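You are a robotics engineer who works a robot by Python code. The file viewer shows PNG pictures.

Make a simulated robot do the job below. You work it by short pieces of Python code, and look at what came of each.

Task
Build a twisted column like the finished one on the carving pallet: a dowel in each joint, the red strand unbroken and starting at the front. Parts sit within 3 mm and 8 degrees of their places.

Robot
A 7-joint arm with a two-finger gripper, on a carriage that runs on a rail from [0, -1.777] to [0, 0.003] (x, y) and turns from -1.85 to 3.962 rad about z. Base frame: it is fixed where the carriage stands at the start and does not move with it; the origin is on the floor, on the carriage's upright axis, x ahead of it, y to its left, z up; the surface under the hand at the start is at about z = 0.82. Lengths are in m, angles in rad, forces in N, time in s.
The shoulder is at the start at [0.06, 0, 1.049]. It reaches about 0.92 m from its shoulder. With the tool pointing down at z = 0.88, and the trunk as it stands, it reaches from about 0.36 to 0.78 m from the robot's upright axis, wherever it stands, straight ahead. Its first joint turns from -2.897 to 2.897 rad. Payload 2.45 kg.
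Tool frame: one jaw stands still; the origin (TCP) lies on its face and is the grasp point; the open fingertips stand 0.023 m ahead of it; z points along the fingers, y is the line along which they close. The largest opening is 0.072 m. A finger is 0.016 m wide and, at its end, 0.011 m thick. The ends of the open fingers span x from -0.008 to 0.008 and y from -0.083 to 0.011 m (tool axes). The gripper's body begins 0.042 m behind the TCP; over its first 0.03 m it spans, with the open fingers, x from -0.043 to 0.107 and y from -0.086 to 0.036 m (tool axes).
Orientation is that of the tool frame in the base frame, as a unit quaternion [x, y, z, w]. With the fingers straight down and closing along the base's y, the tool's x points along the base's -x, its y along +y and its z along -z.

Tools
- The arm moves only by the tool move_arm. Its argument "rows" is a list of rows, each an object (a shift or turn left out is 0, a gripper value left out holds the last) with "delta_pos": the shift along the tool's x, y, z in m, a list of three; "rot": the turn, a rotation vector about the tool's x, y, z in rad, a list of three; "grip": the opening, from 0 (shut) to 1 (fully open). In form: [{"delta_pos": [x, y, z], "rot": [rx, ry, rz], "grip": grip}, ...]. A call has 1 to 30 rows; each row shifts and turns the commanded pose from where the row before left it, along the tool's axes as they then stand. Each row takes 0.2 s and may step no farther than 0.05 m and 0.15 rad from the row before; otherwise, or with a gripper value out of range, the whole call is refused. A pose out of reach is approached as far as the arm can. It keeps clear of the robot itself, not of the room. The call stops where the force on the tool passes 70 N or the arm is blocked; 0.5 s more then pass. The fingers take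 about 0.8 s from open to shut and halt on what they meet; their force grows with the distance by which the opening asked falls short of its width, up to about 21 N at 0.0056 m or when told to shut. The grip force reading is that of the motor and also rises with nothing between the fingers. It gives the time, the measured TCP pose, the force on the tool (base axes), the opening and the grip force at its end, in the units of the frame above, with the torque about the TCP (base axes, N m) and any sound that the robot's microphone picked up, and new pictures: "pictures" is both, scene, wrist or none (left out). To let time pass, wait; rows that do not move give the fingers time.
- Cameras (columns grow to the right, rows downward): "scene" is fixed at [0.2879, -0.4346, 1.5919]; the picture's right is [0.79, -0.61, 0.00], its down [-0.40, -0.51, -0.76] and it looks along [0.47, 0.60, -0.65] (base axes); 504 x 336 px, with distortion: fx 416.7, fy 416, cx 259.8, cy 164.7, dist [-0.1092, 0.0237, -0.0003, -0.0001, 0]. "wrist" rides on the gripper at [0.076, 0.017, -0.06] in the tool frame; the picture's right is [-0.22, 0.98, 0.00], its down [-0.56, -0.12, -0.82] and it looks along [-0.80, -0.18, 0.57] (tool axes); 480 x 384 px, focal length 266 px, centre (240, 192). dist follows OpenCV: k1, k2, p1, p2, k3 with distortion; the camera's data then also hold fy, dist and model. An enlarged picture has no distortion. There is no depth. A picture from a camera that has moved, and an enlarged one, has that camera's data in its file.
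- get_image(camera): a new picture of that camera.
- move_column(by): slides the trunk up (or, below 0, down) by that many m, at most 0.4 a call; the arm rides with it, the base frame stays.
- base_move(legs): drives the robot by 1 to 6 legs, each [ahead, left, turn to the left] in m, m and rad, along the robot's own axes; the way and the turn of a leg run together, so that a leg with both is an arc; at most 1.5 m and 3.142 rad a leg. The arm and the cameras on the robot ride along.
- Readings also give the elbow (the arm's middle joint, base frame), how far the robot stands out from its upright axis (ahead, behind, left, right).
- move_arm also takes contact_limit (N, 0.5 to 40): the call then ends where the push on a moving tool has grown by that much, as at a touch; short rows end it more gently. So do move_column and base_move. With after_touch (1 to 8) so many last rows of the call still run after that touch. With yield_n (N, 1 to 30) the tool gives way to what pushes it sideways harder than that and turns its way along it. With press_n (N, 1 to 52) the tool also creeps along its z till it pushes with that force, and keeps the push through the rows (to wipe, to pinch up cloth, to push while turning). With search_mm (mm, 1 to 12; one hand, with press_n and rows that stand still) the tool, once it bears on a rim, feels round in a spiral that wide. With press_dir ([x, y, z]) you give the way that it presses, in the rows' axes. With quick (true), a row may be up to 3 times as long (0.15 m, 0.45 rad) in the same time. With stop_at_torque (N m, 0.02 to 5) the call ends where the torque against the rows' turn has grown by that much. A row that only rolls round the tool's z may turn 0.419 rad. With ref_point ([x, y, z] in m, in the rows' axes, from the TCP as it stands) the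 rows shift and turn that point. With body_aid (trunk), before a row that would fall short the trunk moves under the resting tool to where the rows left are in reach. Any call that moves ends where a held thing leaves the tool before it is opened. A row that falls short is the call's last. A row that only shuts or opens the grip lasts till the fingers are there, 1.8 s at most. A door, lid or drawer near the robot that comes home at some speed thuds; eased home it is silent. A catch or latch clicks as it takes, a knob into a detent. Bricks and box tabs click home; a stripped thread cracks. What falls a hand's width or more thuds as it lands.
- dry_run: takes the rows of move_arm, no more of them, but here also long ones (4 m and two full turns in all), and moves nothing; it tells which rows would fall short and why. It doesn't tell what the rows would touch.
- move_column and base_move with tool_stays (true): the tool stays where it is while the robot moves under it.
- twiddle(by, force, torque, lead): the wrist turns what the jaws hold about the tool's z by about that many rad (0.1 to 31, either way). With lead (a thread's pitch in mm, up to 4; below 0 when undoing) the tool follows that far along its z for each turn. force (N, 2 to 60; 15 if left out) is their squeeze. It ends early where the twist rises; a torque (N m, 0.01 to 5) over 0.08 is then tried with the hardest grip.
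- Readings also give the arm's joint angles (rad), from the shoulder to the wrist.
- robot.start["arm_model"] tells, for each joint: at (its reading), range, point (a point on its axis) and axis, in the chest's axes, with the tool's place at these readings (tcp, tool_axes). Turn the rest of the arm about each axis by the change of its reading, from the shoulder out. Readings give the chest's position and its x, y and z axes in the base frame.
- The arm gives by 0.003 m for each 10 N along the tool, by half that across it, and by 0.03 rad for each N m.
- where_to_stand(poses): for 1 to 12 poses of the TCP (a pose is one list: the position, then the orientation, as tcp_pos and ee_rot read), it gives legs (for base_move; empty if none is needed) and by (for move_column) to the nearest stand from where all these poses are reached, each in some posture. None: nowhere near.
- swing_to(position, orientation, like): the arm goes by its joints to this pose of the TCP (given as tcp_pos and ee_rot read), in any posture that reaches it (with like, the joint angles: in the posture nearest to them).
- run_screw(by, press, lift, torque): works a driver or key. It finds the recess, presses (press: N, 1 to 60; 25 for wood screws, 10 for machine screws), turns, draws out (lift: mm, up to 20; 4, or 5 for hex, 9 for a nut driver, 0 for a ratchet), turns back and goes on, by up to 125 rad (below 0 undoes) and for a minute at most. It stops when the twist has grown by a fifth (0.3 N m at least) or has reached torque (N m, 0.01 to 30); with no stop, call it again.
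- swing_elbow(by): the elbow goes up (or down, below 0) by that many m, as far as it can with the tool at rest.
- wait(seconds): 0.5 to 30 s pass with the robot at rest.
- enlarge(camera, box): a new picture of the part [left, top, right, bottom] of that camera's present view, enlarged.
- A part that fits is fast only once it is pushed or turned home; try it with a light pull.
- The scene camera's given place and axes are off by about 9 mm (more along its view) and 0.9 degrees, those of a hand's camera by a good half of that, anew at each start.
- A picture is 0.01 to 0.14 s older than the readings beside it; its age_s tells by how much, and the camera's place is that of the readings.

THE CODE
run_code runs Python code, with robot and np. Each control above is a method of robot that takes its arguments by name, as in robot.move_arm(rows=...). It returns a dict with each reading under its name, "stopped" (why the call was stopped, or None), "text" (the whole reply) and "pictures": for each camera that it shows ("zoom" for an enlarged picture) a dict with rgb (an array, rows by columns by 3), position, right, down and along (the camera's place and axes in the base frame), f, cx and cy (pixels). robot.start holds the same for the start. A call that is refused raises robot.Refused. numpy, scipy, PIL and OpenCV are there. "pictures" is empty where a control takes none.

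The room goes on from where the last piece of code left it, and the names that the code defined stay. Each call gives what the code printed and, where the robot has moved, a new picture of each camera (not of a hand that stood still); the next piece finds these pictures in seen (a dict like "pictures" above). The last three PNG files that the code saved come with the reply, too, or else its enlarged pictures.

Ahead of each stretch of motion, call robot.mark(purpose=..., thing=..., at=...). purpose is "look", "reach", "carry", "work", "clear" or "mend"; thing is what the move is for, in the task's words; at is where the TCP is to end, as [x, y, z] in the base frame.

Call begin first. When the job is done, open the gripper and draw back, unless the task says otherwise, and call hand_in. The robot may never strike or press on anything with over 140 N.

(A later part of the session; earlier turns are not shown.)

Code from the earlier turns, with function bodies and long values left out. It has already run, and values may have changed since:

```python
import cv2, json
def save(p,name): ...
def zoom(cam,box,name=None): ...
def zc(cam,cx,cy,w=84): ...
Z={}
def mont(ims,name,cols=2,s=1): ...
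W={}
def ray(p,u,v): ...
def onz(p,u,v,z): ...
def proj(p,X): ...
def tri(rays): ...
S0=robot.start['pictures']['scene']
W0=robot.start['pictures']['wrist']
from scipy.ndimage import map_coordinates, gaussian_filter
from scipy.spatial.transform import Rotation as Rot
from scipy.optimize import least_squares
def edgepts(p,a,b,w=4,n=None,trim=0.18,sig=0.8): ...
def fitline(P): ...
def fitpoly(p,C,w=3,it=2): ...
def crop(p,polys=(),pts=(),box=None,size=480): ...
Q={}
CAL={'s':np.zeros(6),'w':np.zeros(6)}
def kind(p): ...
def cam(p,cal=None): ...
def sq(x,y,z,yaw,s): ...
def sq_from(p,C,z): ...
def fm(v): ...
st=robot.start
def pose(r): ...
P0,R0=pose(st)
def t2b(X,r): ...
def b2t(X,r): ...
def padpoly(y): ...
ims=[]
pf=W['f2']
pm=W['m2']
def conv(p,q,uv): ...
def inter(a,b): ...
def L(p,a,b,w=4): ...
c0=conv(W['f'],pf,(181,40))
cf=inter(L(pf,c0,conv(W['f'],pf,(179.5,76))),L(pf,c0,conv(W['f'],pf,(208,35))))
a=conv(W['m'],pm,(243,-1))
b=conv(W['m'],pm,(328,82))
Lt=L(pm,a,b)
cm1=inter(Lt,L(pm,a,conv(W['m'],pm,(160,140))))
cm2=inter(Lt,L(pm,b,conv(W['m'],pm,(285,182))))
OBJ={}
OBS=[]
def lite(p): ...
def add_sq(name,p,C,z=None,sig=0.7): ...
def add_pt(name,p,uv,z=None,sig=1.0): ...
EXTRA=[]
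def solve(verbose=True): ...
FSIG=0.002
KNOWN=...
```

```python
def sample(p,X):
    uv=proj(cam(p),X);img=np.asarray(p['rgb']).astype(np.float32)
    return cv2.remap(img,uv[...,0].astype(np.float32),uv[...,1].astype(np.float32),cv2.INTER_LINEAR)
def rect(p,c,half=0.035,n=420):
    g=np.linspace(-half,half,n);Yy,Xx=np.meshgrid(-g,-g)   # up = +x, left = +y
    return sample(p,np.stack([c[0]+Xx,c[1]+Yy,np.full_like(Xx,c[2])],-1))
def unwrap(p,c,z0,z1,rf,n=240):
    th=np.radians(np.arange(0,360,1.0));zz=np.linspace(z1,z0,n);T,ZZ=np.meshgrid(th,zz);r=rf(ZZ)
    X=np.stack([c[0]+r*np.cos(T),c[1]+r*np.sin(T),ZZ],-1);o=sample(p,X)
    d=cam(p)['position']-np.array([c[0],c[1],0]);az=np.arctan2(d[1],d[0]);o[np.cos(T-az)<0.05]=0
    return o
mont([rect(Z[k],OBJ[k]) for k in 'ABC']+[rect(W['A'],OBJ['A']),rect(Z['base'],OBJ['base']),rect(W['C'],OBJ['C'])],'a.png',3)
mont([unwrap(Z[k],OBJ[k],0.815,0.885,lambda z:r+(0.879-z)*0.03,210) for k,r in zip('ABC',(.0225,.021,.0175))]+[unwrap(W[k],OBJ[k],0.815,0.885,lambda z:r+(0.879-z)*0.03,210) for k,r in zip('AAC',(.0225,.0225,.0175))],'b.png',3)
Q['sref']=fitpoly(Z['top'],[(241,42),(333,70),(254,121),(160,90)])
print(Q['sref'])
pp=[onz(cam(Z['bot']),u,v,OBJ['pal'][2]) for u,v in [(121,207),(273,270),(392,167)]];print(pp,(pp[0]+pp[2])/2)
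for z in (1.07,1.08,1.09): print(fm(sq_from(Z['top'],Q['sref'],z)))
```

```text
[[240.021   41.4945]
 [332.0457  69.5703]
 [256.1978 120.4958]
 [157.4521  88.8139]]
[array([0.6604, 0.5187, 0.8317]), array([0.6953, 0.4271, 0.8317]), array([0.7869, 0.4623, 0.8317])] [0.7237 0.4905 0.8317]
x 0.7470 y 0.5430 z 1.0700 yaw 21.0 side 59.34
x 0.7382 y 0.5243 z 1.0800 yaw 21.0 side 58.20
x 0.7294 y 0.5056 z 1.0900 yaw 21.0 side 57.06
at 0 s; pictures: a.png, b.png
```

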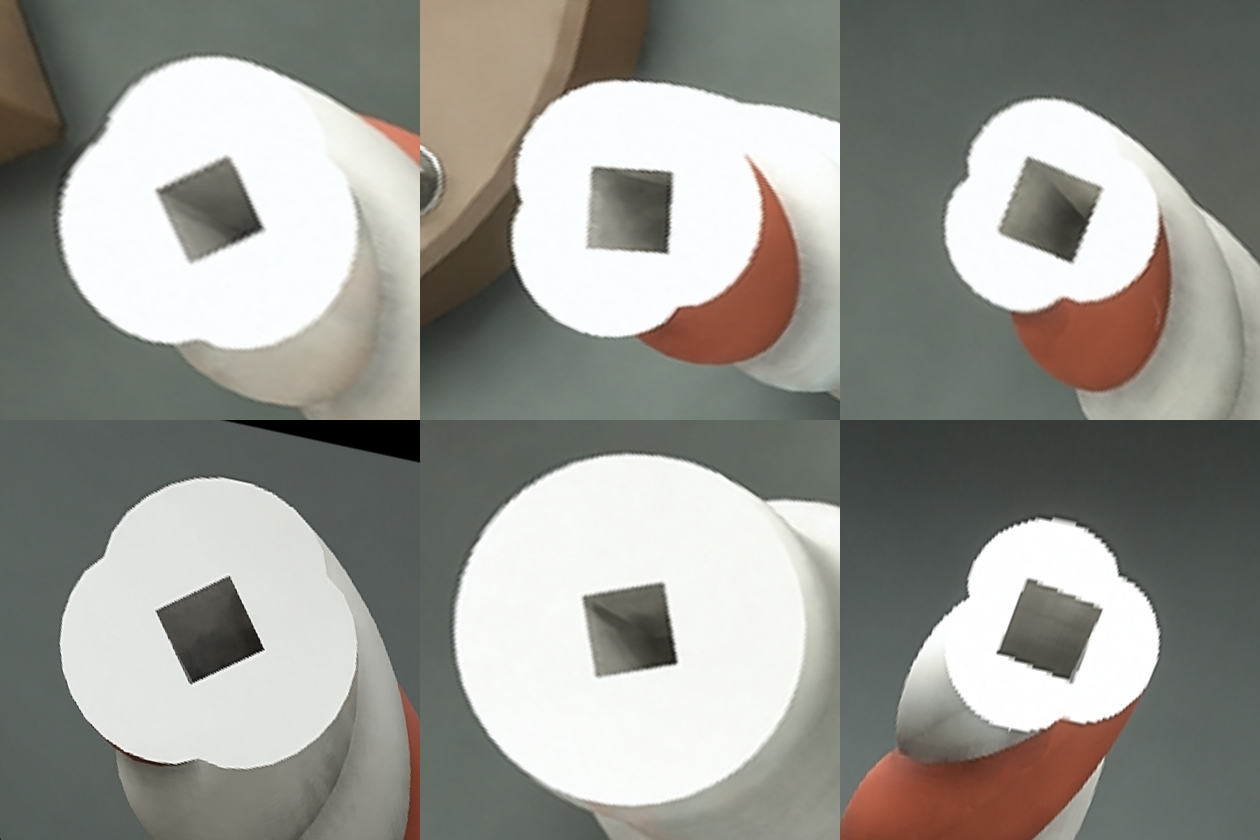

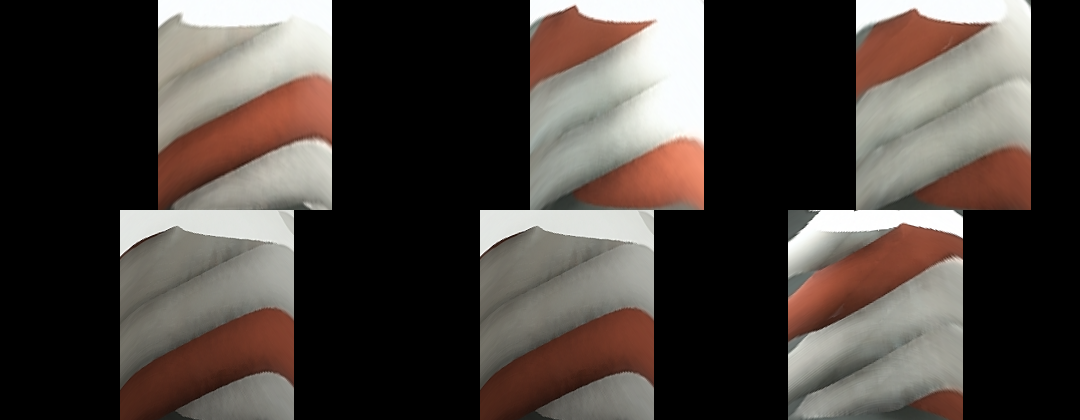

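```python
def radial(p,c,r0,r1,ths):
    rr=np.arange(r0,r1,0.00005);T,Rr=np.meshgrid(ths,rr,indexing='ij')
    v=sample(p,np.stack([c[0]+Rr*np.cos(T),c[1]+Rr*np.sin(T),np.full_like(T,c[2])],-1)).mean(-1)
    g=-np.gradient(gaussian_filter(v,(0,4)),axis=1);return rr[g.argmax(1)]
ths=np.radians(np.arange(-60,61,10)+115.1)
for k in range(3): print((radial(W['A'],OBJ['A'],.018,.028,ths+k*2*np.pi/3)*1e3).round(1))
print('B',(radial(Z['B'],OBJ['B'],.016,.025,np.radians(np.arange(-60,61,10)+146.4))*1e3).round(1))
print('C',(radial(Z['C'],OBJ['C'],.012,.022,np.radians(np.arange(-60,61,10)+128.4))*1e3).round(1))
print('base',(radial(Z['base'],OBJ['base'],.025,.033,np.radians(np.arange(0,360,30)))*1e3).round(1))
def drum_pts(Rt,Rb,H=0.06,tw=2*np.pi,d=0.0033,nz=200,nt=360):
    t=np.linspace(0,1,nz);ph=np.linspace(-np.pi,np.pi,nt,endpoint=False);T,PH=np.meshgrid(t,ph,indexing='ij')
    r=Rt+(Rb-Rt)*T-d*(1-np.abs(np.cos(1.5*PH))**0.8);th=PH-tw*T
    return np.stack([r*np.cos(th),r*np.sin(th),-H*T],-1).reshape(-1,3),(np.abs(PH)<np.pi/3).ravel()
def splat(p,X,lab):
    c=cam(p);uv=np.round(proj(c,X)).astype(int);dep=(X-c['position'])@c['along'];o=np.argsort(-dep);h,w=p['rgb'].shape[:2]
    M=np.zeros((h,w),np.uint8);uv=uv[o];l=lab[o];ok=(uv[:,0]>=0)&(uv[:,0]<w)&(uv[:,1]>=0)&(uv[:,1]<h);M[uv[ok,1],uv[ok,0]]=l[ok]
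    return cv2.medianBlur(M,3)
def overlay(p,M):
    o=np.array(p['rgb']).astype(np.uint8).copy()
    for m,col in ((M>0,(0,255,0)),(M==2,(0,0,255))):
        cs,_=cv2.findContours(m.astype(np.uint8),cv2.RETR_LIST,cv2.CHAIN_APPROX_NONE);cv2.drawContours(o,cs,-1,col,1)
    return o
def Rz(a): return Rot.from_rotvec([0,0,a]).as_matrix()
def drum_model(Rt,Rb,**k):
    X,red=drum_pts(Rt,Rb,nz=500,nt=1500,**k);top=np.concatenate([X[:1500]*s for s in np.linspace(0,1,200)])
    return np.vstack([X,top]),np.concatenate([red+1,np.ones(len(top))]).astype(np.uint8)
RAD=dict(A=(.0252,.027),B=(.0222,.0252),C=(.0185,.0222));RED=dict(A=115.1,B=266.4,C=248.4)
DM={k:drum_model(*RAD[k]) for k in 'ABC'}
ims=[]
for p,k in [(Z['A'],'A'),(Z['B'],'B'),(Z['C'],'C'),(W['A'],'A')]:
    X,l=DM[k];ims.append(overlay(p,splat(p,X@Rz(np.radians(RED[k])).T+OBJ[k][:3],l)))
mont(ims,'a.png',2,1.3)
zb=0.8317+0.036
X=np.vstack([DM[k][0]@Rz(np.radians(201)).T+[0.7232,0.4905,zb+0.06*(i+1)] for i,k in enumerate('ABC')]);l=np.concatenate([DM[k][1] for k in 'ABC'])
mont([overlay(Z[k],splat(Z[k],X,l)) for k in ['top','mid','bot']],'b.png',2,1.3)
```

```text
[21.6 23.1 24.  24.8 25.2 25.5 25.6 25.5 25.2 24.8 24.1 23.2 21.7]
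[21.7 23.1 24.1 24.9 25.3 25.5 25.6 25.5 25.3 24.7 27.  25.5 24.5]
[24.5 24.1 24.  24.6 25.  25.4 25.6 25.5 25.1 24.6 24.1 23.1 21.6]
B [18.1 19.7 20.7 21.2 21.8 22.1 22.2 22.  21.7 21.2 20.6 19.7 18.2]
C [14.7 16.3 17.  17.7 18.3 18.5 18.6 18.5 18.3 17.9 17.3 16.2 14.8]
base [29.4 29.5 29.4 29.4 29.3 29.4 29.4 29.2 29.3 29.3 31.5 30.1]
at 0 s; pictures: a.png, b.png
```

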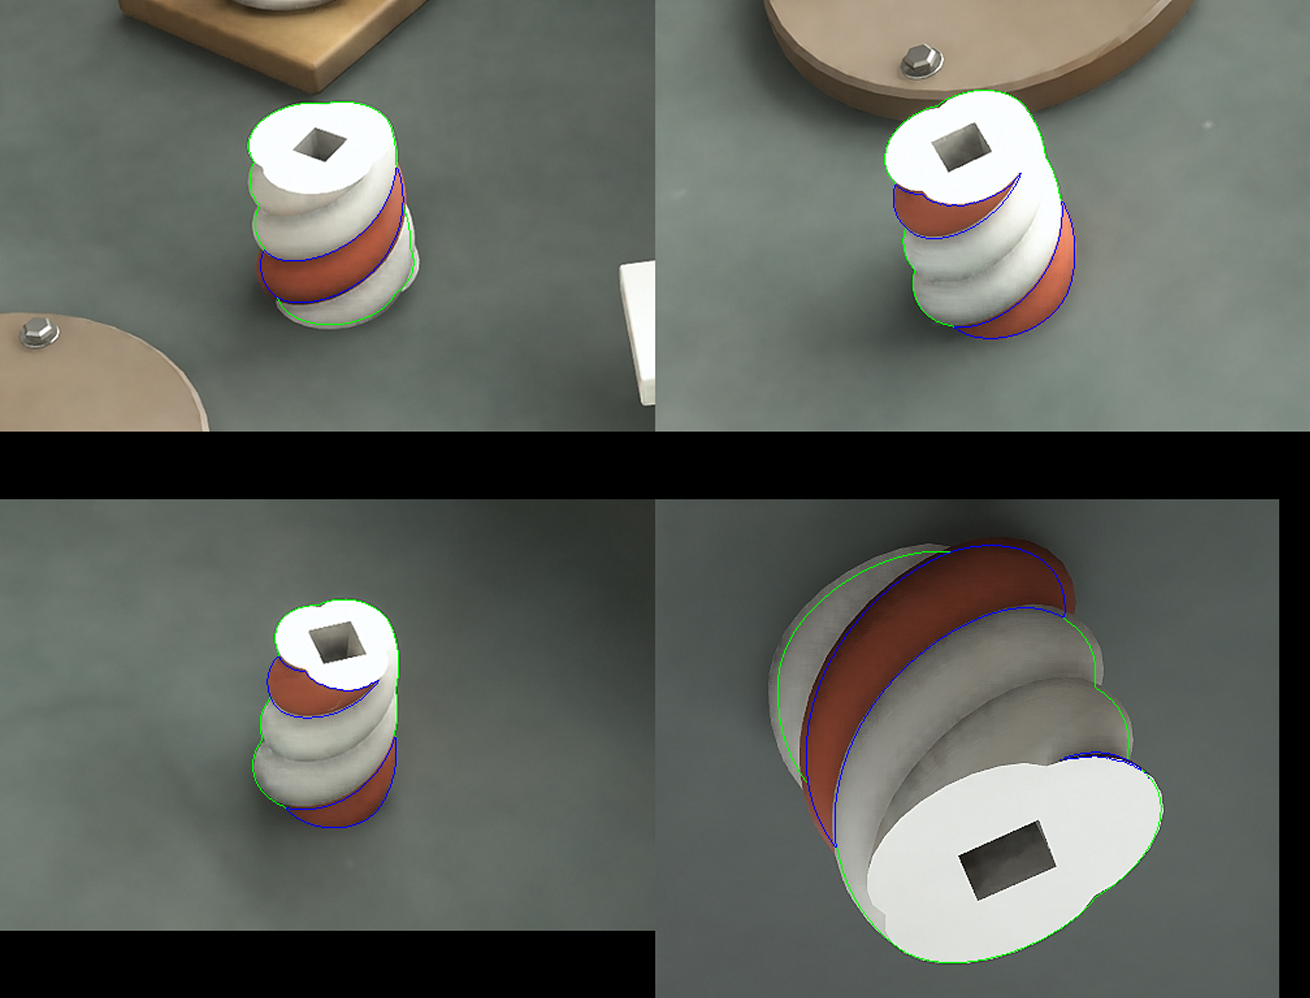

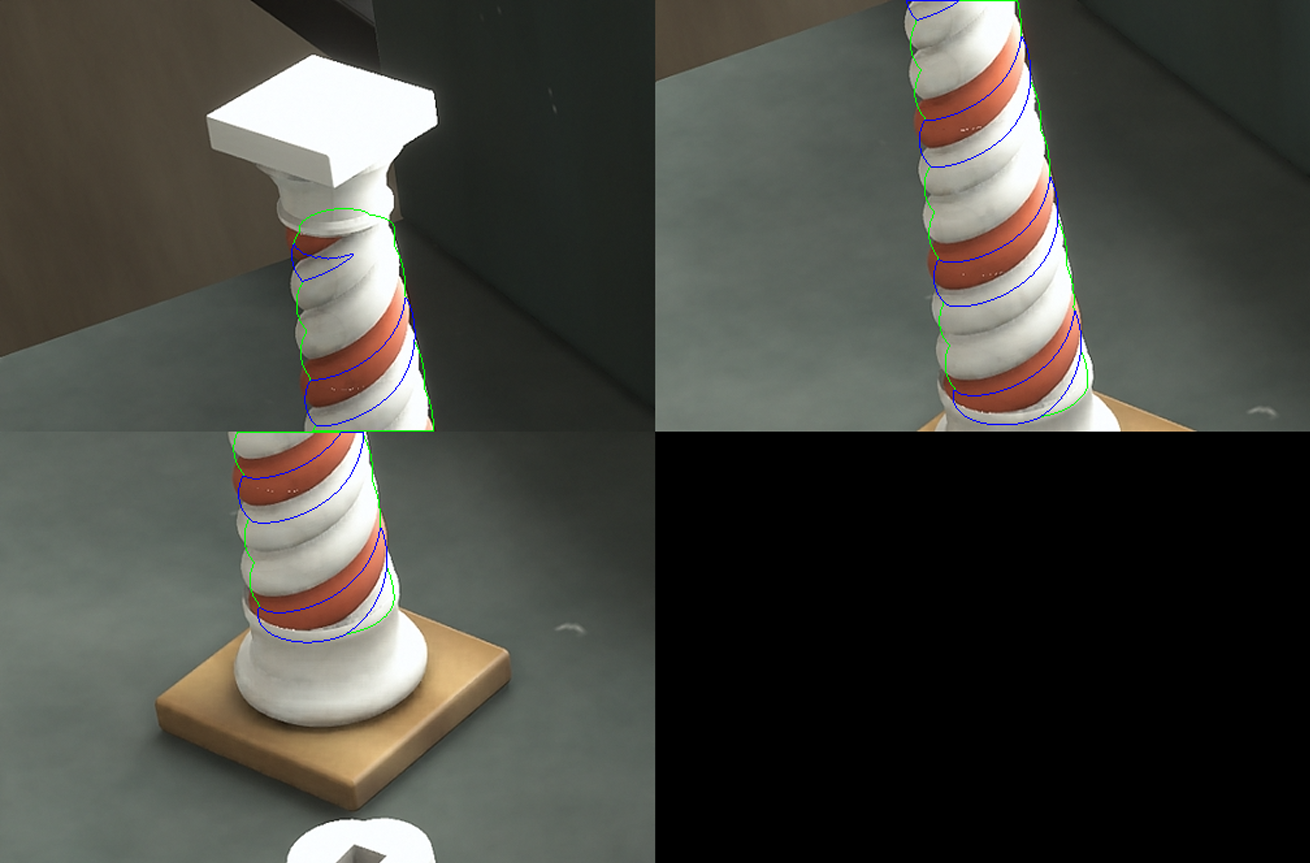

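```python
RAD=dict(A=(.0255,.029),B=(.022,.0255),C=(.0185,.022))
DM={k:drum_model(*RAD[k],d=0.004) for k in 'ABC'}
Q['spin']=np.array([(230.3,128.3),(251.7,117.5),(261.7,130.3),(240.5,140.5)])
p=W['pin'];s=140/480
cv=lambda u,v:(170+(u-480)*s,-10+v*s)
l1=L(p,cv(682,40),cv(646,235),2);l2=L(p,cv(646,235),cv(852,192),2);l3=L(p,cv(852,192),cv(882,40),2)
wp1,wp2=inter(l1,l2),inter(l2,l3);print(wp1,wp2)
add_pt('pinc1',Z['plate'],Q['spin'][2],.85);add_pt('pinc1',p,wp1)
add_pt('pinc2',Z['plate'],Q['spin'][1],.85);add_pt('pinc2',p,wp2)
EXTRA[2]=lambda o:(o['base'][2]-0.862)/0.004
solve(False);print(OBJ['pinc1'],OBJ['pinc2'],fm(sq_from(Z['plate'],Q['spin'],OBJ['pinc1'][2])),fm(OBJ['base']))
print([onz(cam(p),*w,OBJ['pinc1'][2]) for w in (wp1,wp2)],[onz(cam(p),*w,OBJ['pinc1'][2]-.0015) for w in (cv(602,262),cv(866,204))])
sd_=90/480
Q['sd0']=np.array([(210+u*sd_,130+(v-606)*sd_) for u,v in [(163,657),(283,668),(226,750),(110,740)]])
for z in(.85,.855): print('d0',fm(sq_from(Z['dow'],Q['sd0'],z)))
print('d0 near corner foot',onz(cam(Z['dow']),210+325*sd_,130+(1020-606)*sd_,0.8205))
Q['srh']=fitpoly(Z['rack'],[(324,221),(335,236),(307,248),(295,232)]);print(fm(sq_from(Z['rack'],Q['srh'],.832)))
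# motion helpers
RD=np.diag([-1.,1,-1])
def Ryaw(deg): return Rz(np.radians(deg))@RD
def yaw_of(R): return np.degrees(np.arctan2(-R[1,0],-R[0,0]))
last=st
def path_rows(p0,R0,wps,R1=None,g0=None,g1=None,vmax=0.04,wmax=0.13,rad=0.04,rspan=(0,1),gspan=(0,1),nmin=2):
    P=[np.array(p0,float)]+[np.array(w,float) for w in wps];pts=[P[0]]
    for i in range(1,len(P)-1):
        a,b,c=P[i-1:i+2];la,lc=np.linalg.norm(b-a),np.linalg.norm(c-b)
        ra=min(rad,la*(0.6 if i==1 else 0.5));rc=min(rad,lc*(0.8 if i==len(P)-2 else 0.5))
        s_,e_=b+(a-b)/la*ra,b+(c-b)/lc*rc
        pts+=[(1-t)**2*s_+2*t*(1-t)*b+t*t*e_ for t in np.linspace(0,1,15)]
    pts=np.array(pts+[P[-1]]);S=np.r_[0,np.cumsum(np.linalg.norm(np.diff(pts,axis=0),axis=1)+1e-12)]
    R1=R0 if R1 is None else R1;rv=Rot.from_matrix(R0.T@R1).as_rotvec()
    uu=np.linspace(0,1,401);vel=np.sin(np.pi/2*np.clip(np.minimum(uu,1-uu)/0.28,0,1));prof=np.cumsum(vel)-vel[0];prof/=prof[-1]
    for n in range(nmin,61):
        f=np.interp(np.linspace(0,1,n+1),uu,prof);X=np.stack([np.interp(f*S[-1],S,pts[:,k]) for k in range(3)],1)
        fr=np.clip((f-rspan[0])/(rspan[1]-rspan[0]),0,1)
        if np.linalg.norm(np.diff(X,axis=0),axis=1).max()<=vmax and np.diff(fr).max()*np.linalg.norm(rv)<=wmax: break
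    rows=[]
    for i in range(n):
        Ri=R0@Rot.from_rotvec(rv*fr[i]).as_matrix()
        row={'delta_pos':(Ri.T@(X[i+1]-X[i])).tolist(),'rot':(rv*(fr[i+1]-fr[i])).tolist()}
        if g1 is not None:
            if g0 is None: row['grip']=float(g1)
            elif f[i+1]>gspan[0]: row['grip']=float(g1)
        rows.append(row)
    return rows
def show(r):
    p,R=pose(r);print('t',r['t'],'tcp',p,'yaw %.2f'%yaw_of(R),'tilt',np.degrees(R[:2,2]).round(2),'F',r['wrist_force'],'T',r['wrist_torque'],'w',r['width'],'gf',r['grip_force'],'stop',r['stopped'])
def run(rows,**k):
    global last
    last=robot.move_arm(rows=rows,**k);show(last);return last
def dry(rows): print(len(rows),robot.dry_run(rows=rows)['text'])
Rg=Ryaw(9.6);tgt=np.r_[OBJ['base'][:2],0.925]+Rg[:,1]*0.036
rows=path_rows(*pose(last),[tgt+[-0.02,0,0.05],tgt],Rg);print(tgt);dry(rows)
def qq(R): return Rot.from_matrix(R).as_quat().tolist()
for P_,y in [((.673,.347,.88),-65),((.42,.192,.88),86),((.737,.01,.88),68),((.733,.227,.87),-27),((.5,.34,1.15),0),((.46,.62,.86),0),((.46,.62,.93),0)]:
    print(P_,y,robot.where_to_stand(poses=[list(P_)+qq(Ryaw(y))])['text'])
```

```text
[218.0827  58.8939] [278.0522  45.6435]
[0.5054 0.3069 0.852 ] [0.5057 0.3171 0.8515] x 0.5005 y 0.3117 z 0.8520 yaw 0.6 side 9.70 x 0.6028 y 0.1341 z 0.8620 yaw 9.6 side 13.66
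[array([0.5054, 0.3069, 0.852 ]), array([0.5055, 0.3169, 0.852 ])] [array([0.5069, 0.3055, 0.8505]), array([0.507 , 0.3184, 0.8505])]
d0 x 0.4595 y 0.4178 z 0.8500 yaw 43.2 side 10.29
d0 x 0.4583 y 0.4121 z 0.8550 yaw 43.2 side 10.22
d0 near corner foot [0.4595 0.4076 0.8205]
x 0.4716 y 0.4898 z 0.8320 yaw -0.1 side 14.47
[0.5968 0.1696 0.925 ]
9 every row is in reach
(0.673, 0.347, 0.88) -65 legs: None
by: None
(0.42, 0.192, 0.88) 86 legs: []
by: 0.0
(0.737, 0.01, 0.88) 68 legs: []
by: 0.0
(0.733, 0.227, 0.87) -27 legs: None
by: None
(0.5, 0.34, 1.15) 0 legs: []
by: 0.0
(0.46, 0.62, 0.86) 0 legs: None
by: None
(0.46, 0.62, 0.93) 0 legs: None
by: None
at 0 s; pictures: scene, wrist
```

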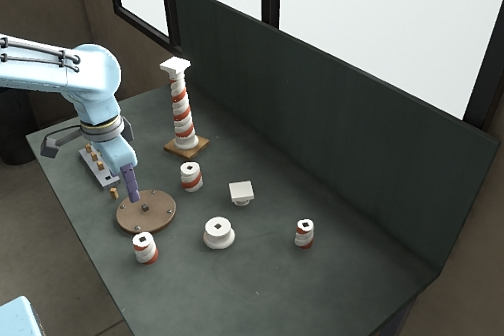

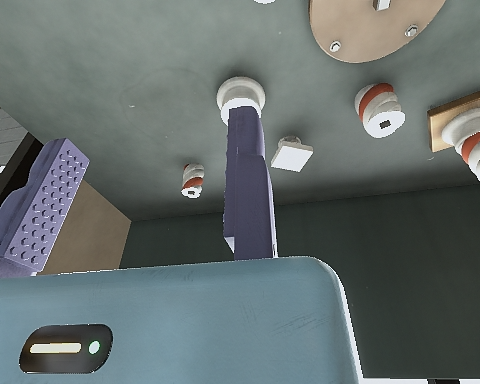

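```python
sr=190/480
cr=lambda u,v:(160+(u-480)*sr,25+(v-606)*sr)
for n,(u,v),(u2,v2) in [('d1',(742,908),(752,1032)),('d2',(648,779),(656,899)),('d3',(558,655),(566,776))]:
    f=onz(cam(Z['rack']),*cr(u2,v2),.832)+[.007,.007,0]
    o,d=ray(cam(Z['rack']),*cr(u,v));print(n,f,o+d*(f[1]-o[1])/d[1])
def dry_to(P_,R):
    p0,R0=pose(last)
    return robot.dry_run(rows=[{'delta_pos':(R0.T@(np.array(P_)-p0)).tolist(),'rot':Rot.from_matrix(R0.T@R).as_rotvec().tolist()}])['text']
for P_,y in [((.673,.347,.88),-65),((.673,.347,.95),-65),((.638,.36,.88),25),((.733,.227,.87),-27),((.733,.227,.93),-27),((.472,.54,.86),0),((.472,.575,.86),0),((.472,.59,.86),0),((.472,.60,.86),0),((.472,.61,.86),0),((.465,.60,.86),90),((.465,.60,.91),90)]:
    print(P_,y,np.hypot(P_[0]-.06,P_[1]).round(3),dry_to(P_,Ryaw(y)))
print(cv2.projectPoints(((W0['position']-S0['position'])@np.stack([S0['right'],S0['down'],S0['along']],1))[None],np.zeros(3),np.zeros(3),np.array([[416.7,0,259.8],[0,416,164.7],[0,0,1]]),S0['dist'])[0])
save(zoom('scene',[0,30,210,215]),'a.png')
```

```text
d1 [0.4721 0.5398 0.832 ] [0.4719 0.5398 0.855 ]
d2 [0.4722 0.5905 0.832 ] [0.4724 0.5905 0.8545]
d3 [0.4722 0.6399 0.832 ] [0.4726 0.6399 0.8552]
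(0.673, 0.347, 0.88) -65 0.704 every row is in reach
(0.673, 0.347, 0.95) -65 0.704 every row is in reach
(0.638, 0.36, 0.88) 25 0.681 every row is in reach
(0.733, 0.227, 0.87) -27 0.71 every row is in reach
(0.733, 0.227, 0.93) -27 0.71 every row is in reach
(0.472, 0.54, 0.86) 0 0.679 every row is in reach
(0.472, 0.575, 0.86) 0 0.707 every row is in reach
(0.472, 0.59, 0.86) 0 0.72 every row is in reach
(0.472, 0.6, 0.86) 0 0.728 every row is in reach
(0.472, 0.61, 0.86) 0 0.736 every row is in reach
(0.465, 0.6, 0.86) 90 0.724 every row is in reach
(0.465, 0.6, 0.91) 90 0.724 every row is in reach
[[[ 57.3038 150.4503]]]
at 0 s; pictures: scene, wrist, a.png
```

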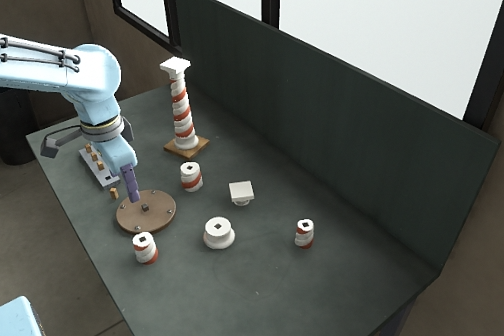

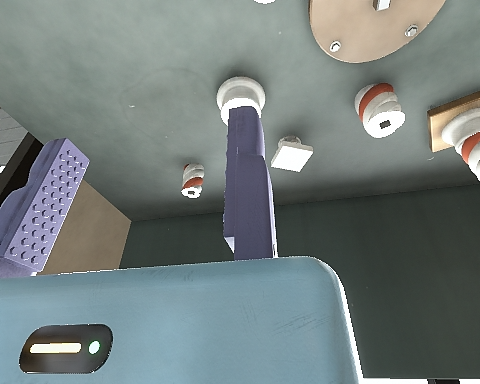

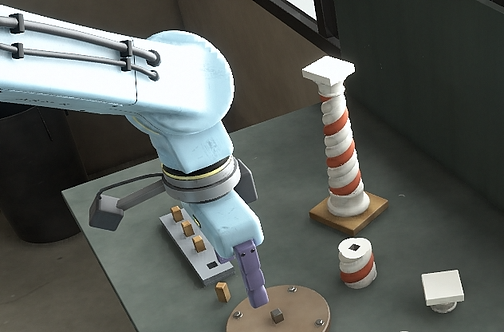

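```python
def Rlean(y,l): return Ryaw(y)@Rot.from_rotvec([0,np.radians(-l),0]).as_matrix()   # l>0: fingers point away from the camera side
for P_,y,l in [((.472,.646,.865),0,0),((.472,.646,.90),0,0),((.466,.64,.865),90,0),((.466,.64,.865),90,10),((.466,.64,.91),90,10),((.472,.646,.865),0,15),((.472,.646,.91),0,15),((.472,.646,.91),0,25)]:
    R=Rlean(y,l);w=np.array(P_)-R[:,2]*.1816
    print(P_,y,l,np.linalg.norm(w-[.06,0,1.049]).round(3),dry_to(P_,R))
am=st['arm_model'];AX=np.array(am['axis']);PT=np.array(am['point']);Q0=np.array(am['at'])
def fk(q):
    R=np.eye(3);t=np.zeros(3);pts=[]
    for a,c,d in zip(AX,PT,np.array(q)-Q0):
        pts.append(R@c+t);Ri=Rot.from_rotvec(a/np.linalg.norm(a)*d).as_matrix();t=t+R@(c-Ri@c);R=R@Ri
    return R@np.array(am['tcp'])+t,R@np.array(am['tool_axes']).T,np.array(pts)
for q4 in (0.035,.2,.4,.6,.8,1.0):
    q=Q0.copy();q[3]=q4;pp=fk(q)[2];print(q4,np.linalg.norm(pp[5]-pp[1]))
```

```text
(0.472, 0.646, 0.865) 0 0 0.766 would fall short: row 1 (row 1: the arm is stretched; short by 0.04 m and 0.0 rad; no clear posture reaches the last pose from here; it does with the tool turned by [0.367, -0.367, 0.0] rad about the base axes; with body_aid the robot looks for a place from which the rows are in reach)
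(0.472, 0.646, 0.9) 0 0 0.767 would fall short: row 1 (row 1: the arm is stretched; short by 0.042 m and 0.0 rad; no clear posture reaches the last pose from here; it does with the tool turned by [0.367, -0.367, 0.0] rad about the base axes; with body_aid the robot looks for a place from which the rows are in reach)
(0.466, 0.64, 0.865) 90 0 0.758 would fall short: row 1 (row 1: the arm is stretched; short by 0.029 m and 0.087 rad; no clear posture reaches the last pose from here; it does with the tool turned by [0.367, -0.367, 0.0] rad about the base axes; with body_aid the robot looks for a place from which the rows are in reach)
(0.466, 0.64, 0.865) 90 10 0.732 every row is in reach
(0.466, 0.64, 0.91) 90 10 0.733 every row is in reach
(0.472, 0.646, 0.865) 0 15 0.742 would fall short: row 1 (row 1: the arm is stretched; short by 0.009 m and 0.0 rad; no clear posture reaches the last pose from here; it does with the tool turned by [0.506, 0.0, 0.14] rad about the base axes; with body_aid the robot looks for a place from which the rows are in reach)
(0.472, 0.646, 0.91) 0 15 0.743 would fall short: row 1 (row 1: the arm is stretched; short by 0.01 m and 0.0 rad; no clear posture reaches the last pose from here; it does with the tool turned by [0.506, 0.0, 0.14] rad about the base axes; with body_aid the robot looks for a place from which the rows are in reach)
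(0.472, 0.646, 0.91) 0 25 0.728 every row is in reach
0.035 0.7311529542959434
0.2 0.7339655611394497
0.4 0.7307642065865431
0.6 0.7203527307599253
0.8 0.702839211483782
1.0 0.6784060083368793
at 0 s; pictures: scene, wrist
```

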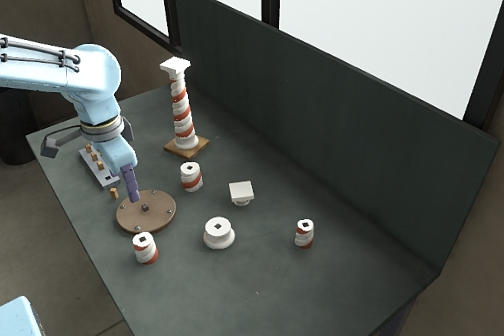

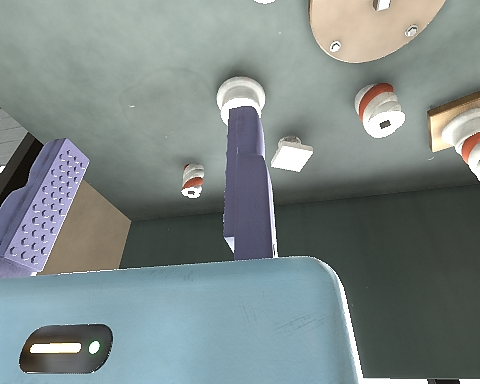

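```python
Rg=Ryaw(9.6);tgt=np.r_[OBJ['base'][:2],0.915]+Rg[:,1]*0.034
robot.mark(purpose='reach',thing='column base',at=(np.r_[OBJ['base'][:2],0.871]+Rg[:,1]*0.0305).tolist())
r=run(path_rows(*pose(last),[tgt+[-0.01,0,0.06],tgt],Rg,rad=0.08));print(tgt,r['text'])
H1=r;Wf=robot.get_image(camera='wrist')['pictures']['wrist']
def zat(X,w=80,camn='wrist'):
    f=robot.get_image(camera=camn)['pictures'][camn];c=cam(f)
    if camn=='scene':
        Xc=(np.array(X,float)-c['position'])@np.stack([c['right'],c['down'],c['along']],1)
        u,v=cv2.projectPoints(Xc[None],np.zeros(3),np.zeros(3),np.array([[416.7,0,259.8],[0,416,164.7],[0,0,1]]),S0['dist'])[0].ravel();Wd,Hd=504,336
    else: u,v=proj(c,X);Wd,Hd=480,384
    h=w*Hd/Wd
    return zc(camn,int(np.clip(u,w/2+.5,Wd-w/2)),int(np.clip(v,h/2+.99,Hd-h/2)),w)
V={k:zat(OBJ[k][:3],w) for k,w in [('base',80),('cap',120),('C',80),('A',80)]};V['baseall']=zat(OBJ['base'][:3]-[0,0,.015],180)
mont([crop(V[k],[proj(cam(V[k]),sq(*OBJ[k]))],box=[0,0,480,384]) for k in ['base','cap','C','A']]+[V['baseall']['rgb']],'a.png',3)
print(b2t(Wf['position'],r))
```

```text
t 2.3 tcp [0.5975 0.1668 0.9145] yaw 9.76 tilt [ 0.02 -0.23] F [0.3, 1.1, 0.2] T [0.01, -0.04, 0.02] w 0.072 gf 0.0 stop None
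[0.5971 0.1676 0.915 ] t: 2.3
tcp_pos: [0.5975, 0.1668, 0.9145]
ee_rot: [-0.085, 0.996, -0.002, 0.0]
wrist_force: [0.3, 1.1, 0.2]
wrist_torque: [0.01, -0.04, 0.02]
width: 0.072
grip_force: 0.0
joint angles: [-0.276, 0.789, 0.04, 1.609, -0.274, 0.871, -0.061]
elbow: [0.3607, 0.0868, 1.3082]
joints allow a turn about the tool's z of: [4.887, -3.491]
trunk travel left (down, up): [-0.532, 0.058]
robot x, y, heading: [-0.004, -0.0033, -0.003]
stands out: [0.656, 0.228, 0.237, 1.987]
chest position: [-0.0004, -0.0006, 1.0483]
chest axes: [[1.0, 0.0, 0.0001], [0.0, 1.0, 0.0001], [-0.0001, -0.0001, 1.0]]
[ 0.0764  0.0187 -0.0595]
at 3 s; pictures: scene, wrist, a.png
```

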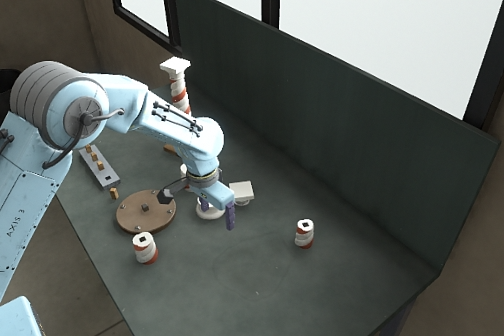

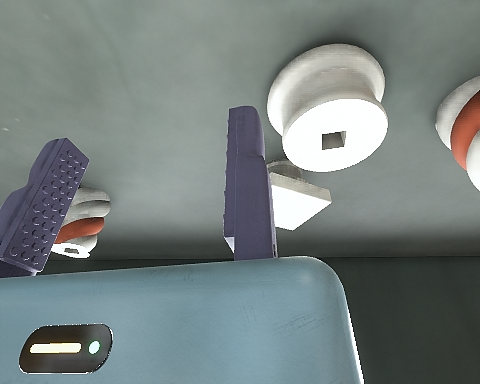

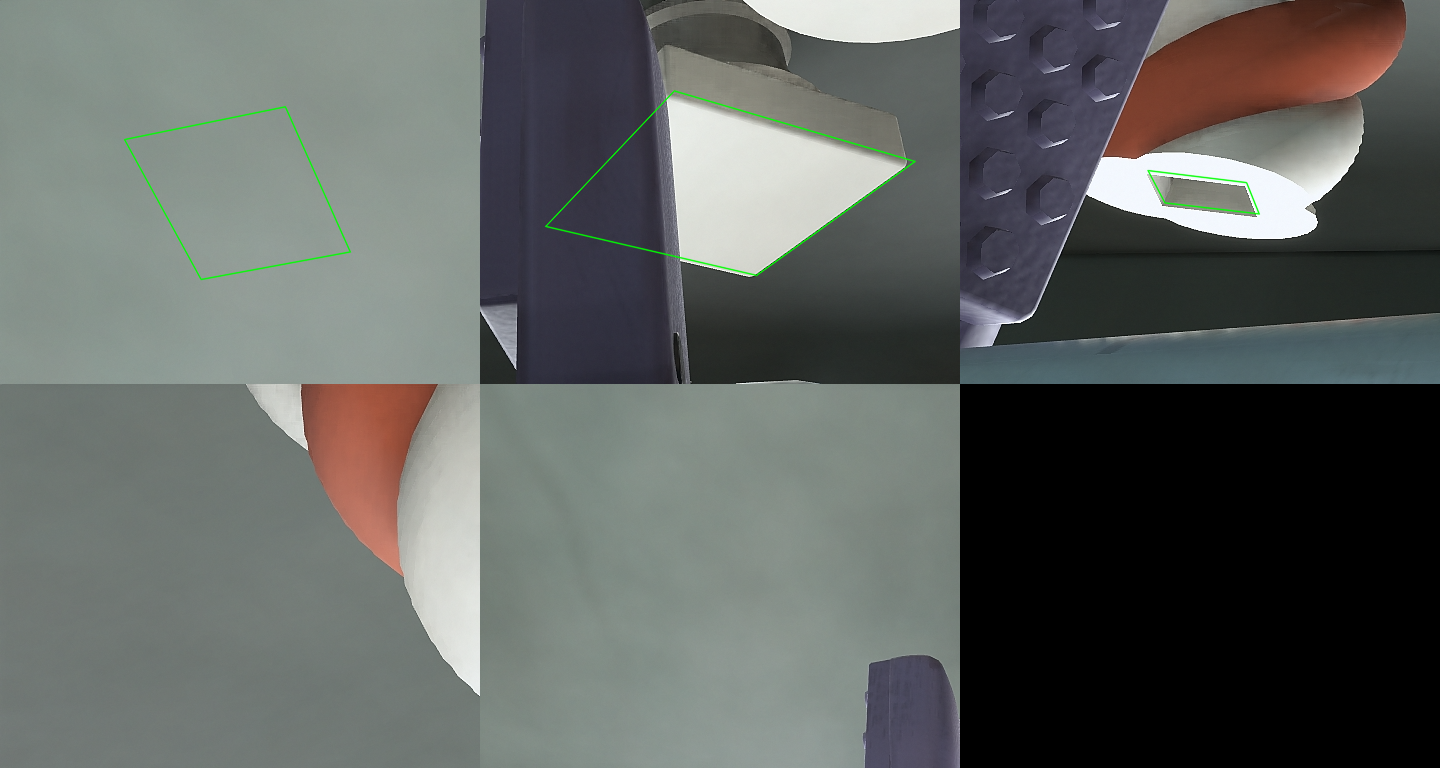

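```python
V['base']=zc('wrist',333,140,80);V['baseall']=zc('wrist',328,108,180)
print(onz(cam(Wf),333,140,0.862))
Z2={k:zat(X,84,'scene') for k,X in dict(base=onz(cam(Wf),333,140,0.862),B=OBJ['B'][:3],plate=(.5,.312,.85),rack=(.472,.55,.84)).items()}
mont([V['base']['rgb'],V['baseall']['rgb'],Z2['base']['rgb'],crop(Z2['B'],[proj(cam(Z2['B']),sq(*OBJ['B']))],box=[0,0,504,332],size=504),Z2['plate']['rgb'],Z2['rack']['rgb']],'a.png',3)
```

```text
[0.6373 0.2219 0.862 ]
at 3 s; pictures: a.png
```

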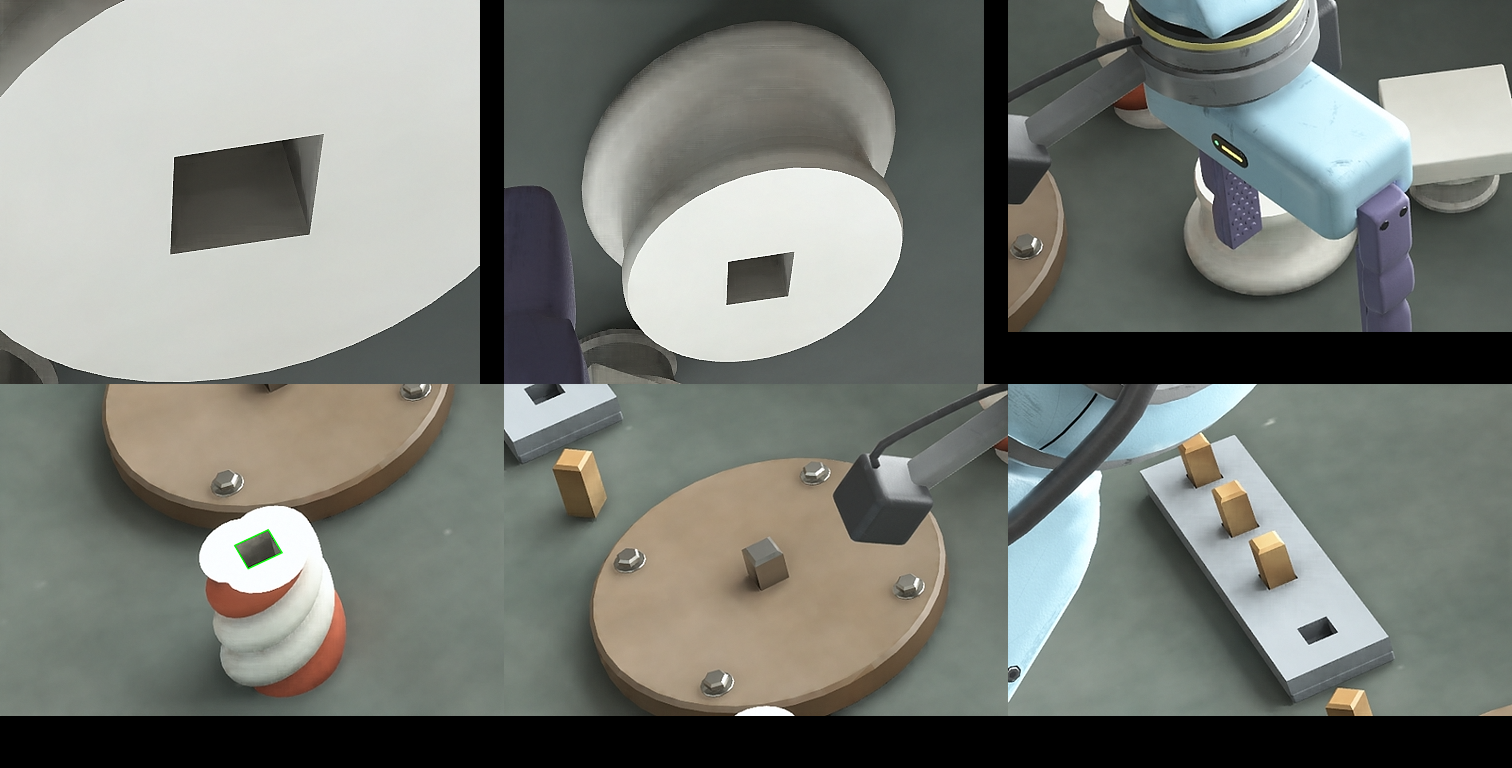

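```python
Qb=fitpoly(V['base'],[(174,157),(323,134),(310,234),(170,254)])
add_sq('base2',V['base'],Qb,0.862,1.0)
Qc=fitpoly(V['C'],[(188,173),(286,186),(297,217),(203,205)]);add_sq('C',V['C'],Qc,sig=1.0)
EXTRA[2]=lambda o:np.array([(o['base'][2]-0.862)/0.01,(o['base'][2]-o['base2'][2])/0.0002,(o['base'][4]-o['base2'][4])/0.0001])
solve()
print('top r',(radial(V['baseall'],OBJ['base2'],.026,.033,np.radians(np.arange(0,360,30)))*1e3).round(1))
def circ(c,r,z): a=np.linspace(0,2*np.pi,90);return np.stack([c[0]+r*np.cos(a),c[1]+r*np.sin(a),np.full(90,z)],1)
def prof_ov(p,o,prof,size=700): return crop(p,[proj(cam(p),circ(o,r,o[2]-d)) for r,d in prof],box=[0,0,p['rgb'].shape[1],p['rgb'].shape[0]],size=size)
prof=[(.029,0),(.029,.006),(.036,.036)]
mont([prof_ov(V['baseall'],OBJ['base2'],prof),prof_ov(Z['base'],OBJ['base'],prof),prof_ov(W['base'],OBJ['base'],prof),crop(Z['bot'],box=[160,100,350,240],size=700)],'a.png')
```

```text
cost 6.272708034015414
s [-1.0882 -0.192   3.7912  1.4901 -3.4551  1.2468] [2.8953 2.469  4.0913 2.3743 4.2769 2.2317]
w [ 1.0557  4.8404  3.5197 -6.3468  0.6384 -5.6102] [0.5683 1.5328 1.4615 2.4794 2.6397 2.4943]
f [-0.4426  0.2045  0.9853] [0.1553 0.3555 1.8023]
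A x 0.6486 y 0.3356 z 0.8803 yaw 25.1 side 13.63 sd [1.9 0.7 2.3]
B x 0.4420 y 0.1903 z 0.8803 yaw -3.6 side 13.62 sd [0.9 1.9 3.1]
C x 0.7538 y 0.0026 z 0.8802 yaw -22.0 side 13.58 sd [1.8 1.6 2.1]
base x 0.6031 y 0.1351 z 0.8616 yaw 9.6 side 13.64 sd [1.4 1.8 2.7]
cap x 0.7178 y 0.2017 z 0.8616 yaw -27.3 side 55.43 sd [2.  0.9 2.2]
b1 [0.5448 0.3563 0.8403] sd [1.7 1.1 2.7]
b2 [0.5447 0.2686 0.8408] sd [1.4 0.7 2.4]
pal [0.695  0.4272 0.8335] sd [3.1 1.7 3.3]
pinc1 [0.5054 0.3066 0.8528] sd [1.4 0.9 2.5]
pinc2 [0.5056 0.3168 0.8523] sd [1.4 0.9 2.5]
base2 x 0.6385 y 0.2227 z 0.8616 yaw 10.0 side 13.64 sd [2.  0.9 2.7]
[('A', 's', 0.2), ('B', 's', 0.2), ('C', 's', 0.4), ('base', 's', 0.1), ('cap', 's', 0.4), ('A', 'w', 0.1), ('C', 'w', 1.1), ('cap', 'w', 0.3), ('b1', 's', 0.4), ('b1', 'w', 0.2), ('b2', 's', 0.4), ('b2', 'w', 0.2), ('pal', 's', 1.5), ('pal', 'w', 0.6), ('pinc1', 's', 0.1), ('pinc1', 'w', 0.0), ('pinc2', 's', 0.1), ('pinc2', 'w', 0.0), ('base2', 'w', 0.1), ('C', 'w', 0.2), ('finger', 'w', [-0.4, -0.2]), ('finger', 'w', [-0.6, -0.4]), ('finger', 'w', [1.3, 1.0]), ('finger', 's', [0.7, -0.2]), ('finger', 's', [-0.9, 0.1])]
[[ 0.    0.01 -0.01 -0.1  -0.04 -0.06]
 [-0.   -0.01  0.    0.04  0.01  0.01]]
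top r [28.8 28.8 28.7 28.7 28.9 28.8 28.9 28.9 28.8 30.1 28.8 28.8]
at 3 s; pictures: a.png
```

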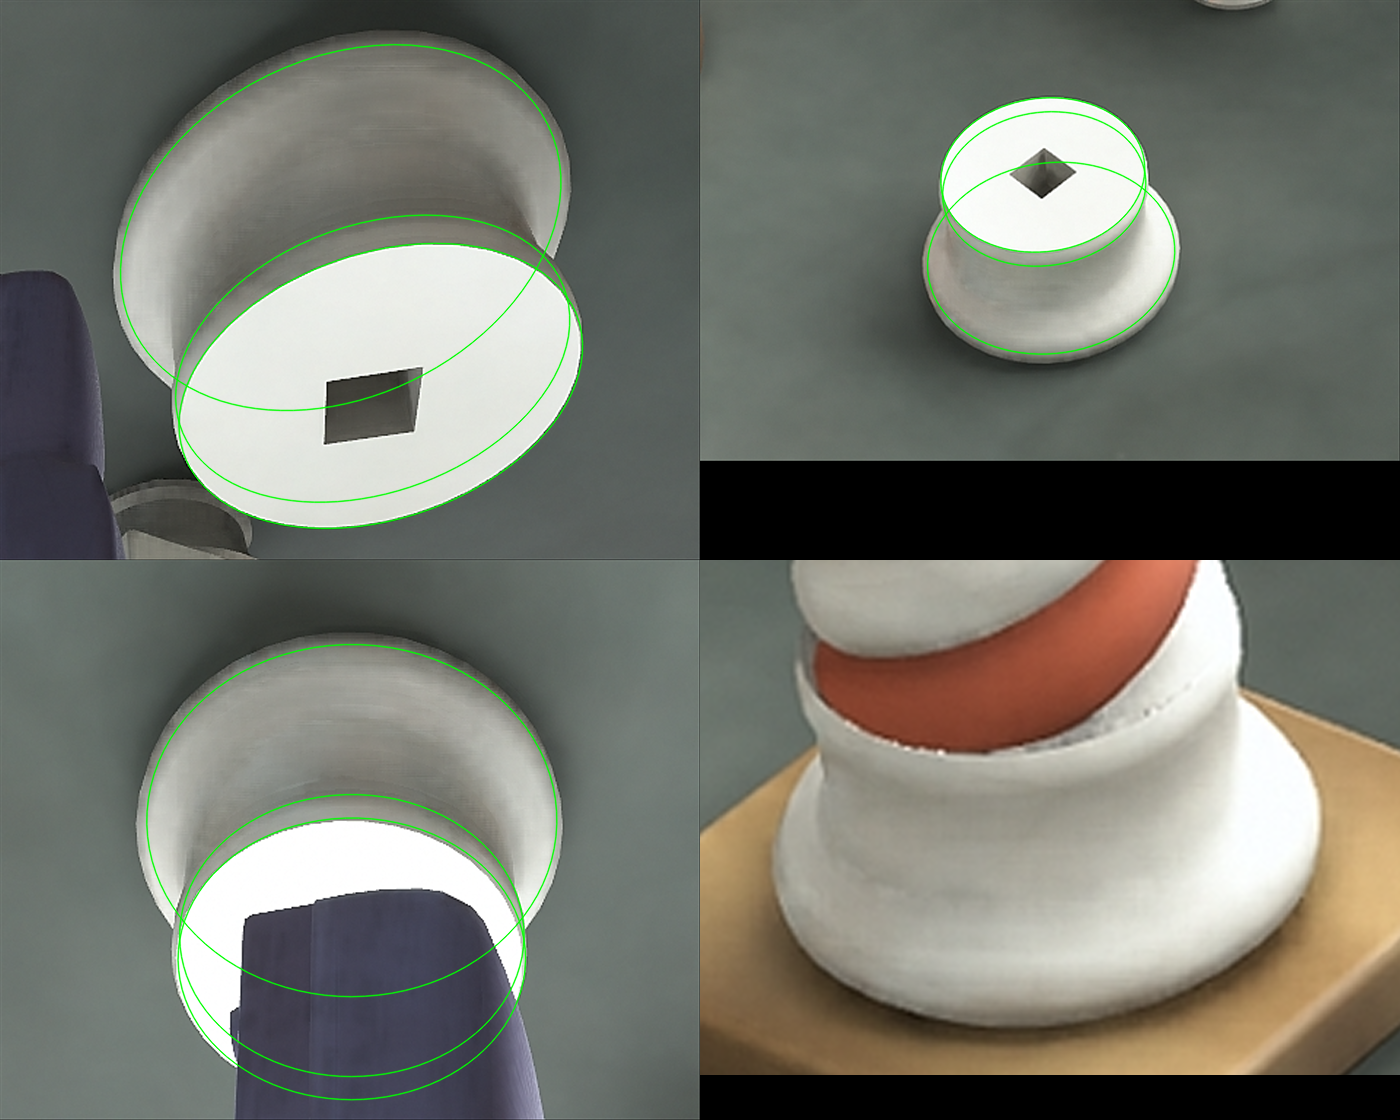

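```python
Rg=Ryaw(9.8);tgt=np.r_[OBJ['base2'][:2],0.895]+Rg[:,1]*0.033
robot.mark(purpose='reach',thing='column base',at=(np.r_[OBJ['base2'][:2],0.868]+Rg[:,1]*0.031).tolist())
CMD=None
r=run(path_rows(*pose(last),[tgt+[0,0,0.015],tgt],Rg,vmax=0.022,rad=0.04));print(tgt)
H2=r
def autosq(p,o,w=14): return fitpoly(p,proj(cam(p),sq(*o)),w=w,it=4)
V2={k:zat(OBJ[k][:3],w) for k,w in [('base2',80),('cap',160)]}
Qb=autosq(V2['base2'],OBJ['base2'],25);Qc=autosq(V2['cap'],OBJ['cap'],10)
print(fm(sq_from(V2['base2'],Qb,OBJ['base2'][2])),b2t(V2['cap']['position'],r))
mont([crop(V2['base2'],[Qb],[proj(cam(V2['base2']),sq(*OBJ['base2']))],box=[0,0,480,384]),crop(V2['cap'],[Qc],[proj(cam(V2['cap']),sq(*OBJ['cap']))],box=[0,0,480,384])],'a.png')
```

```text
t 4.6 tcp [0.6331 0.2557 0.8958] yaw 9.64 tilt [0.1  0.12] F [0.1, 0.2, -0.8] T [0.0, 0.01, -0.01] w 0.072 gf 0.1 stop None
[0.6329 0.2552 0.895 ]
x 0.6379 y 0.2236 z 0.8616 yaw 10.0 side 13.53 [ 0.0762  0.0178 -0.0585]
at 5 s; pictures: scene, wrist, a.png
```

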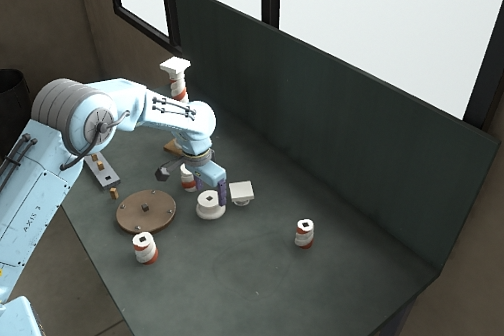

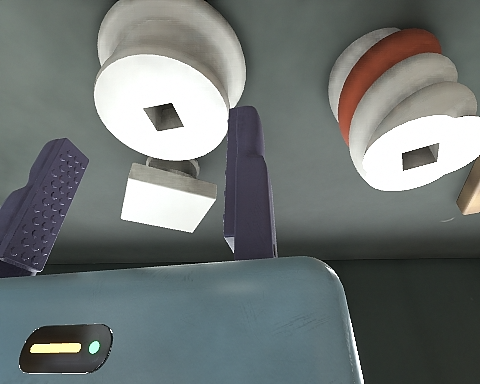

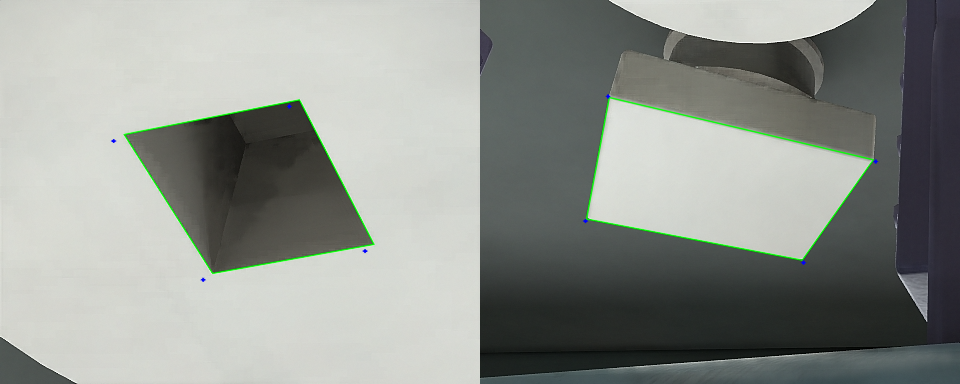

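```python
add_sq('base2',V2['base2'],Qb,sig=1.0);add_sq('cap',V2['cap'],Qc,sig=1.0)
pA=zat(OBJ['A'][:3]);QA=autosq(pA,OBJ['A'],16);add_sq('A',pA,QA,sig=1.0)
ps=zat(OBJ['base2'][:3],84,'scene');Qs=autosq(ps,OBJ['base2'],6);add_sq('base2',ps,Qs)
solve()
c=cam(V2['base2']);top=onz(c,*Qb[np.argmax(Qb[:,1])],OBJ['base2'][2]);print('socket depth',top[2]-tri([ray(c,245,143),(top,np.array([0,0,1.]))])[0][2])
print('in tool',b2t(OBJ['base2'][:3],last))
mont([crop(pA,[QA],box=[0,0,480,384]),crop(ps,[Qs]+[proj(cam(ps),t2b(padpoly(y),last)) for y in (0,-.072)],box=[0,0,504,332],size=700)],'a.png')
```

```text
cost 48.15377117863223
s [ 2.5354 -0.965   2.7566  1.1353 -7.2585 -0.685 ] [2.5327 2.2824 2.1467 2.0093 3.0701 2.0546]
w [ 1.4085  4.8921  2.1976 -6.3639  1.7974 -6.5612] [0.503  1.5365 1.543  1.5727 1.6953 2.0072]
f [-0.3459  0.5776  1.2059] [0.1558 0.3868 1.8213]
A x 0.6482 y 0.3368 z 0.8797 yaw 24.1 side 13.69 sd [1.  0.6 2.1]
B x 0.4419 y 0.1904 z 0.8796 yaw -3.4 side 13.67 sd [0.7 1.9 2.9]
C x 0.7545 y 0.0029 z 0.8802 yaw -21.8 side 13.65 sd [1.1 0.7 2.1]
base x 0.6028 y 0.1344 z 0.8625 yaw 9.8 side 13.60 sd [0.7 0.6 2. ]
cap x 0.7173 y 0.2020 z 0.8619 yaw -27.2 side 55.16 sd [1.  0.6 2. ]
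b1 [0.5441 0.3572 0.8395] sd [1.1 0.9 2.3]
b2 [0.5443 0.2693 0.8399] sd [0.9 0.7 2.1]
pal [0.6941 0.4282 0.8332] sd [2.2 1.5 3. ]
pinc1 [0.5048 0.3075 0.8519] sd [0.9 0.8 2.2]
pinc2 [0.505  0.3177 0.8514] sd [0.9 0.9 2.2]
base2 x 0.6371 y 0.2238 z 0.8625 yaw 10.1 side 13.56 sd [0.8 0.5 2. ]
[('A', 's', 0.6), ('B', 's', 0.2), ('C', 's', 0.4), ('base', 's', 0.2), ('cap', 's', 1.2), ('A', 'w', 1.5), ('C', 'w', 1.0), ('cap', 'w', 2.2), ('b1', 's', 0.5), ('b1', 'w', 0.2), ('b2', 's', 0.1), ('b2', 'w', 0.1), ('pal', 's', 1.4), ('pal', 'w', 0.6), ('pinc1', 's', 0.3), ('pinc1', 'w', 0.1), ('pinc2', 's', 0.1), ('pinc2', 'w', 0.1), ('base2', 'w', 0.6), ('C', 'w', 0.2), ('base2', 'w', 0.6), ('cap', 'w', 1.9), ('A', 'w', 7.0), ('base2', 's', 1.1), ('finger', 'w', [-1.1, 0.8]), ('finger', 'w', [-0.3, -1.1]), ('finger', 'w', [1.6, 0.5]), ('finger', 's', [-0.2, -0.4]), ('finger', 's', [-1.3, -0.3])]
[[-0.09 -0.02 -0.06 -0.17 -0.56 -1.48]
 [ 0.51 -0.11 -0.16  0.34  0.78  0.19]
 [-0.24  0.13  0.2  -0.24 -0.19  0.89]]
socket depth 0.015727142675715955
in tool [ 0.0015 -0.0321  0.0332]
at 5 s; pictures: a.png
```

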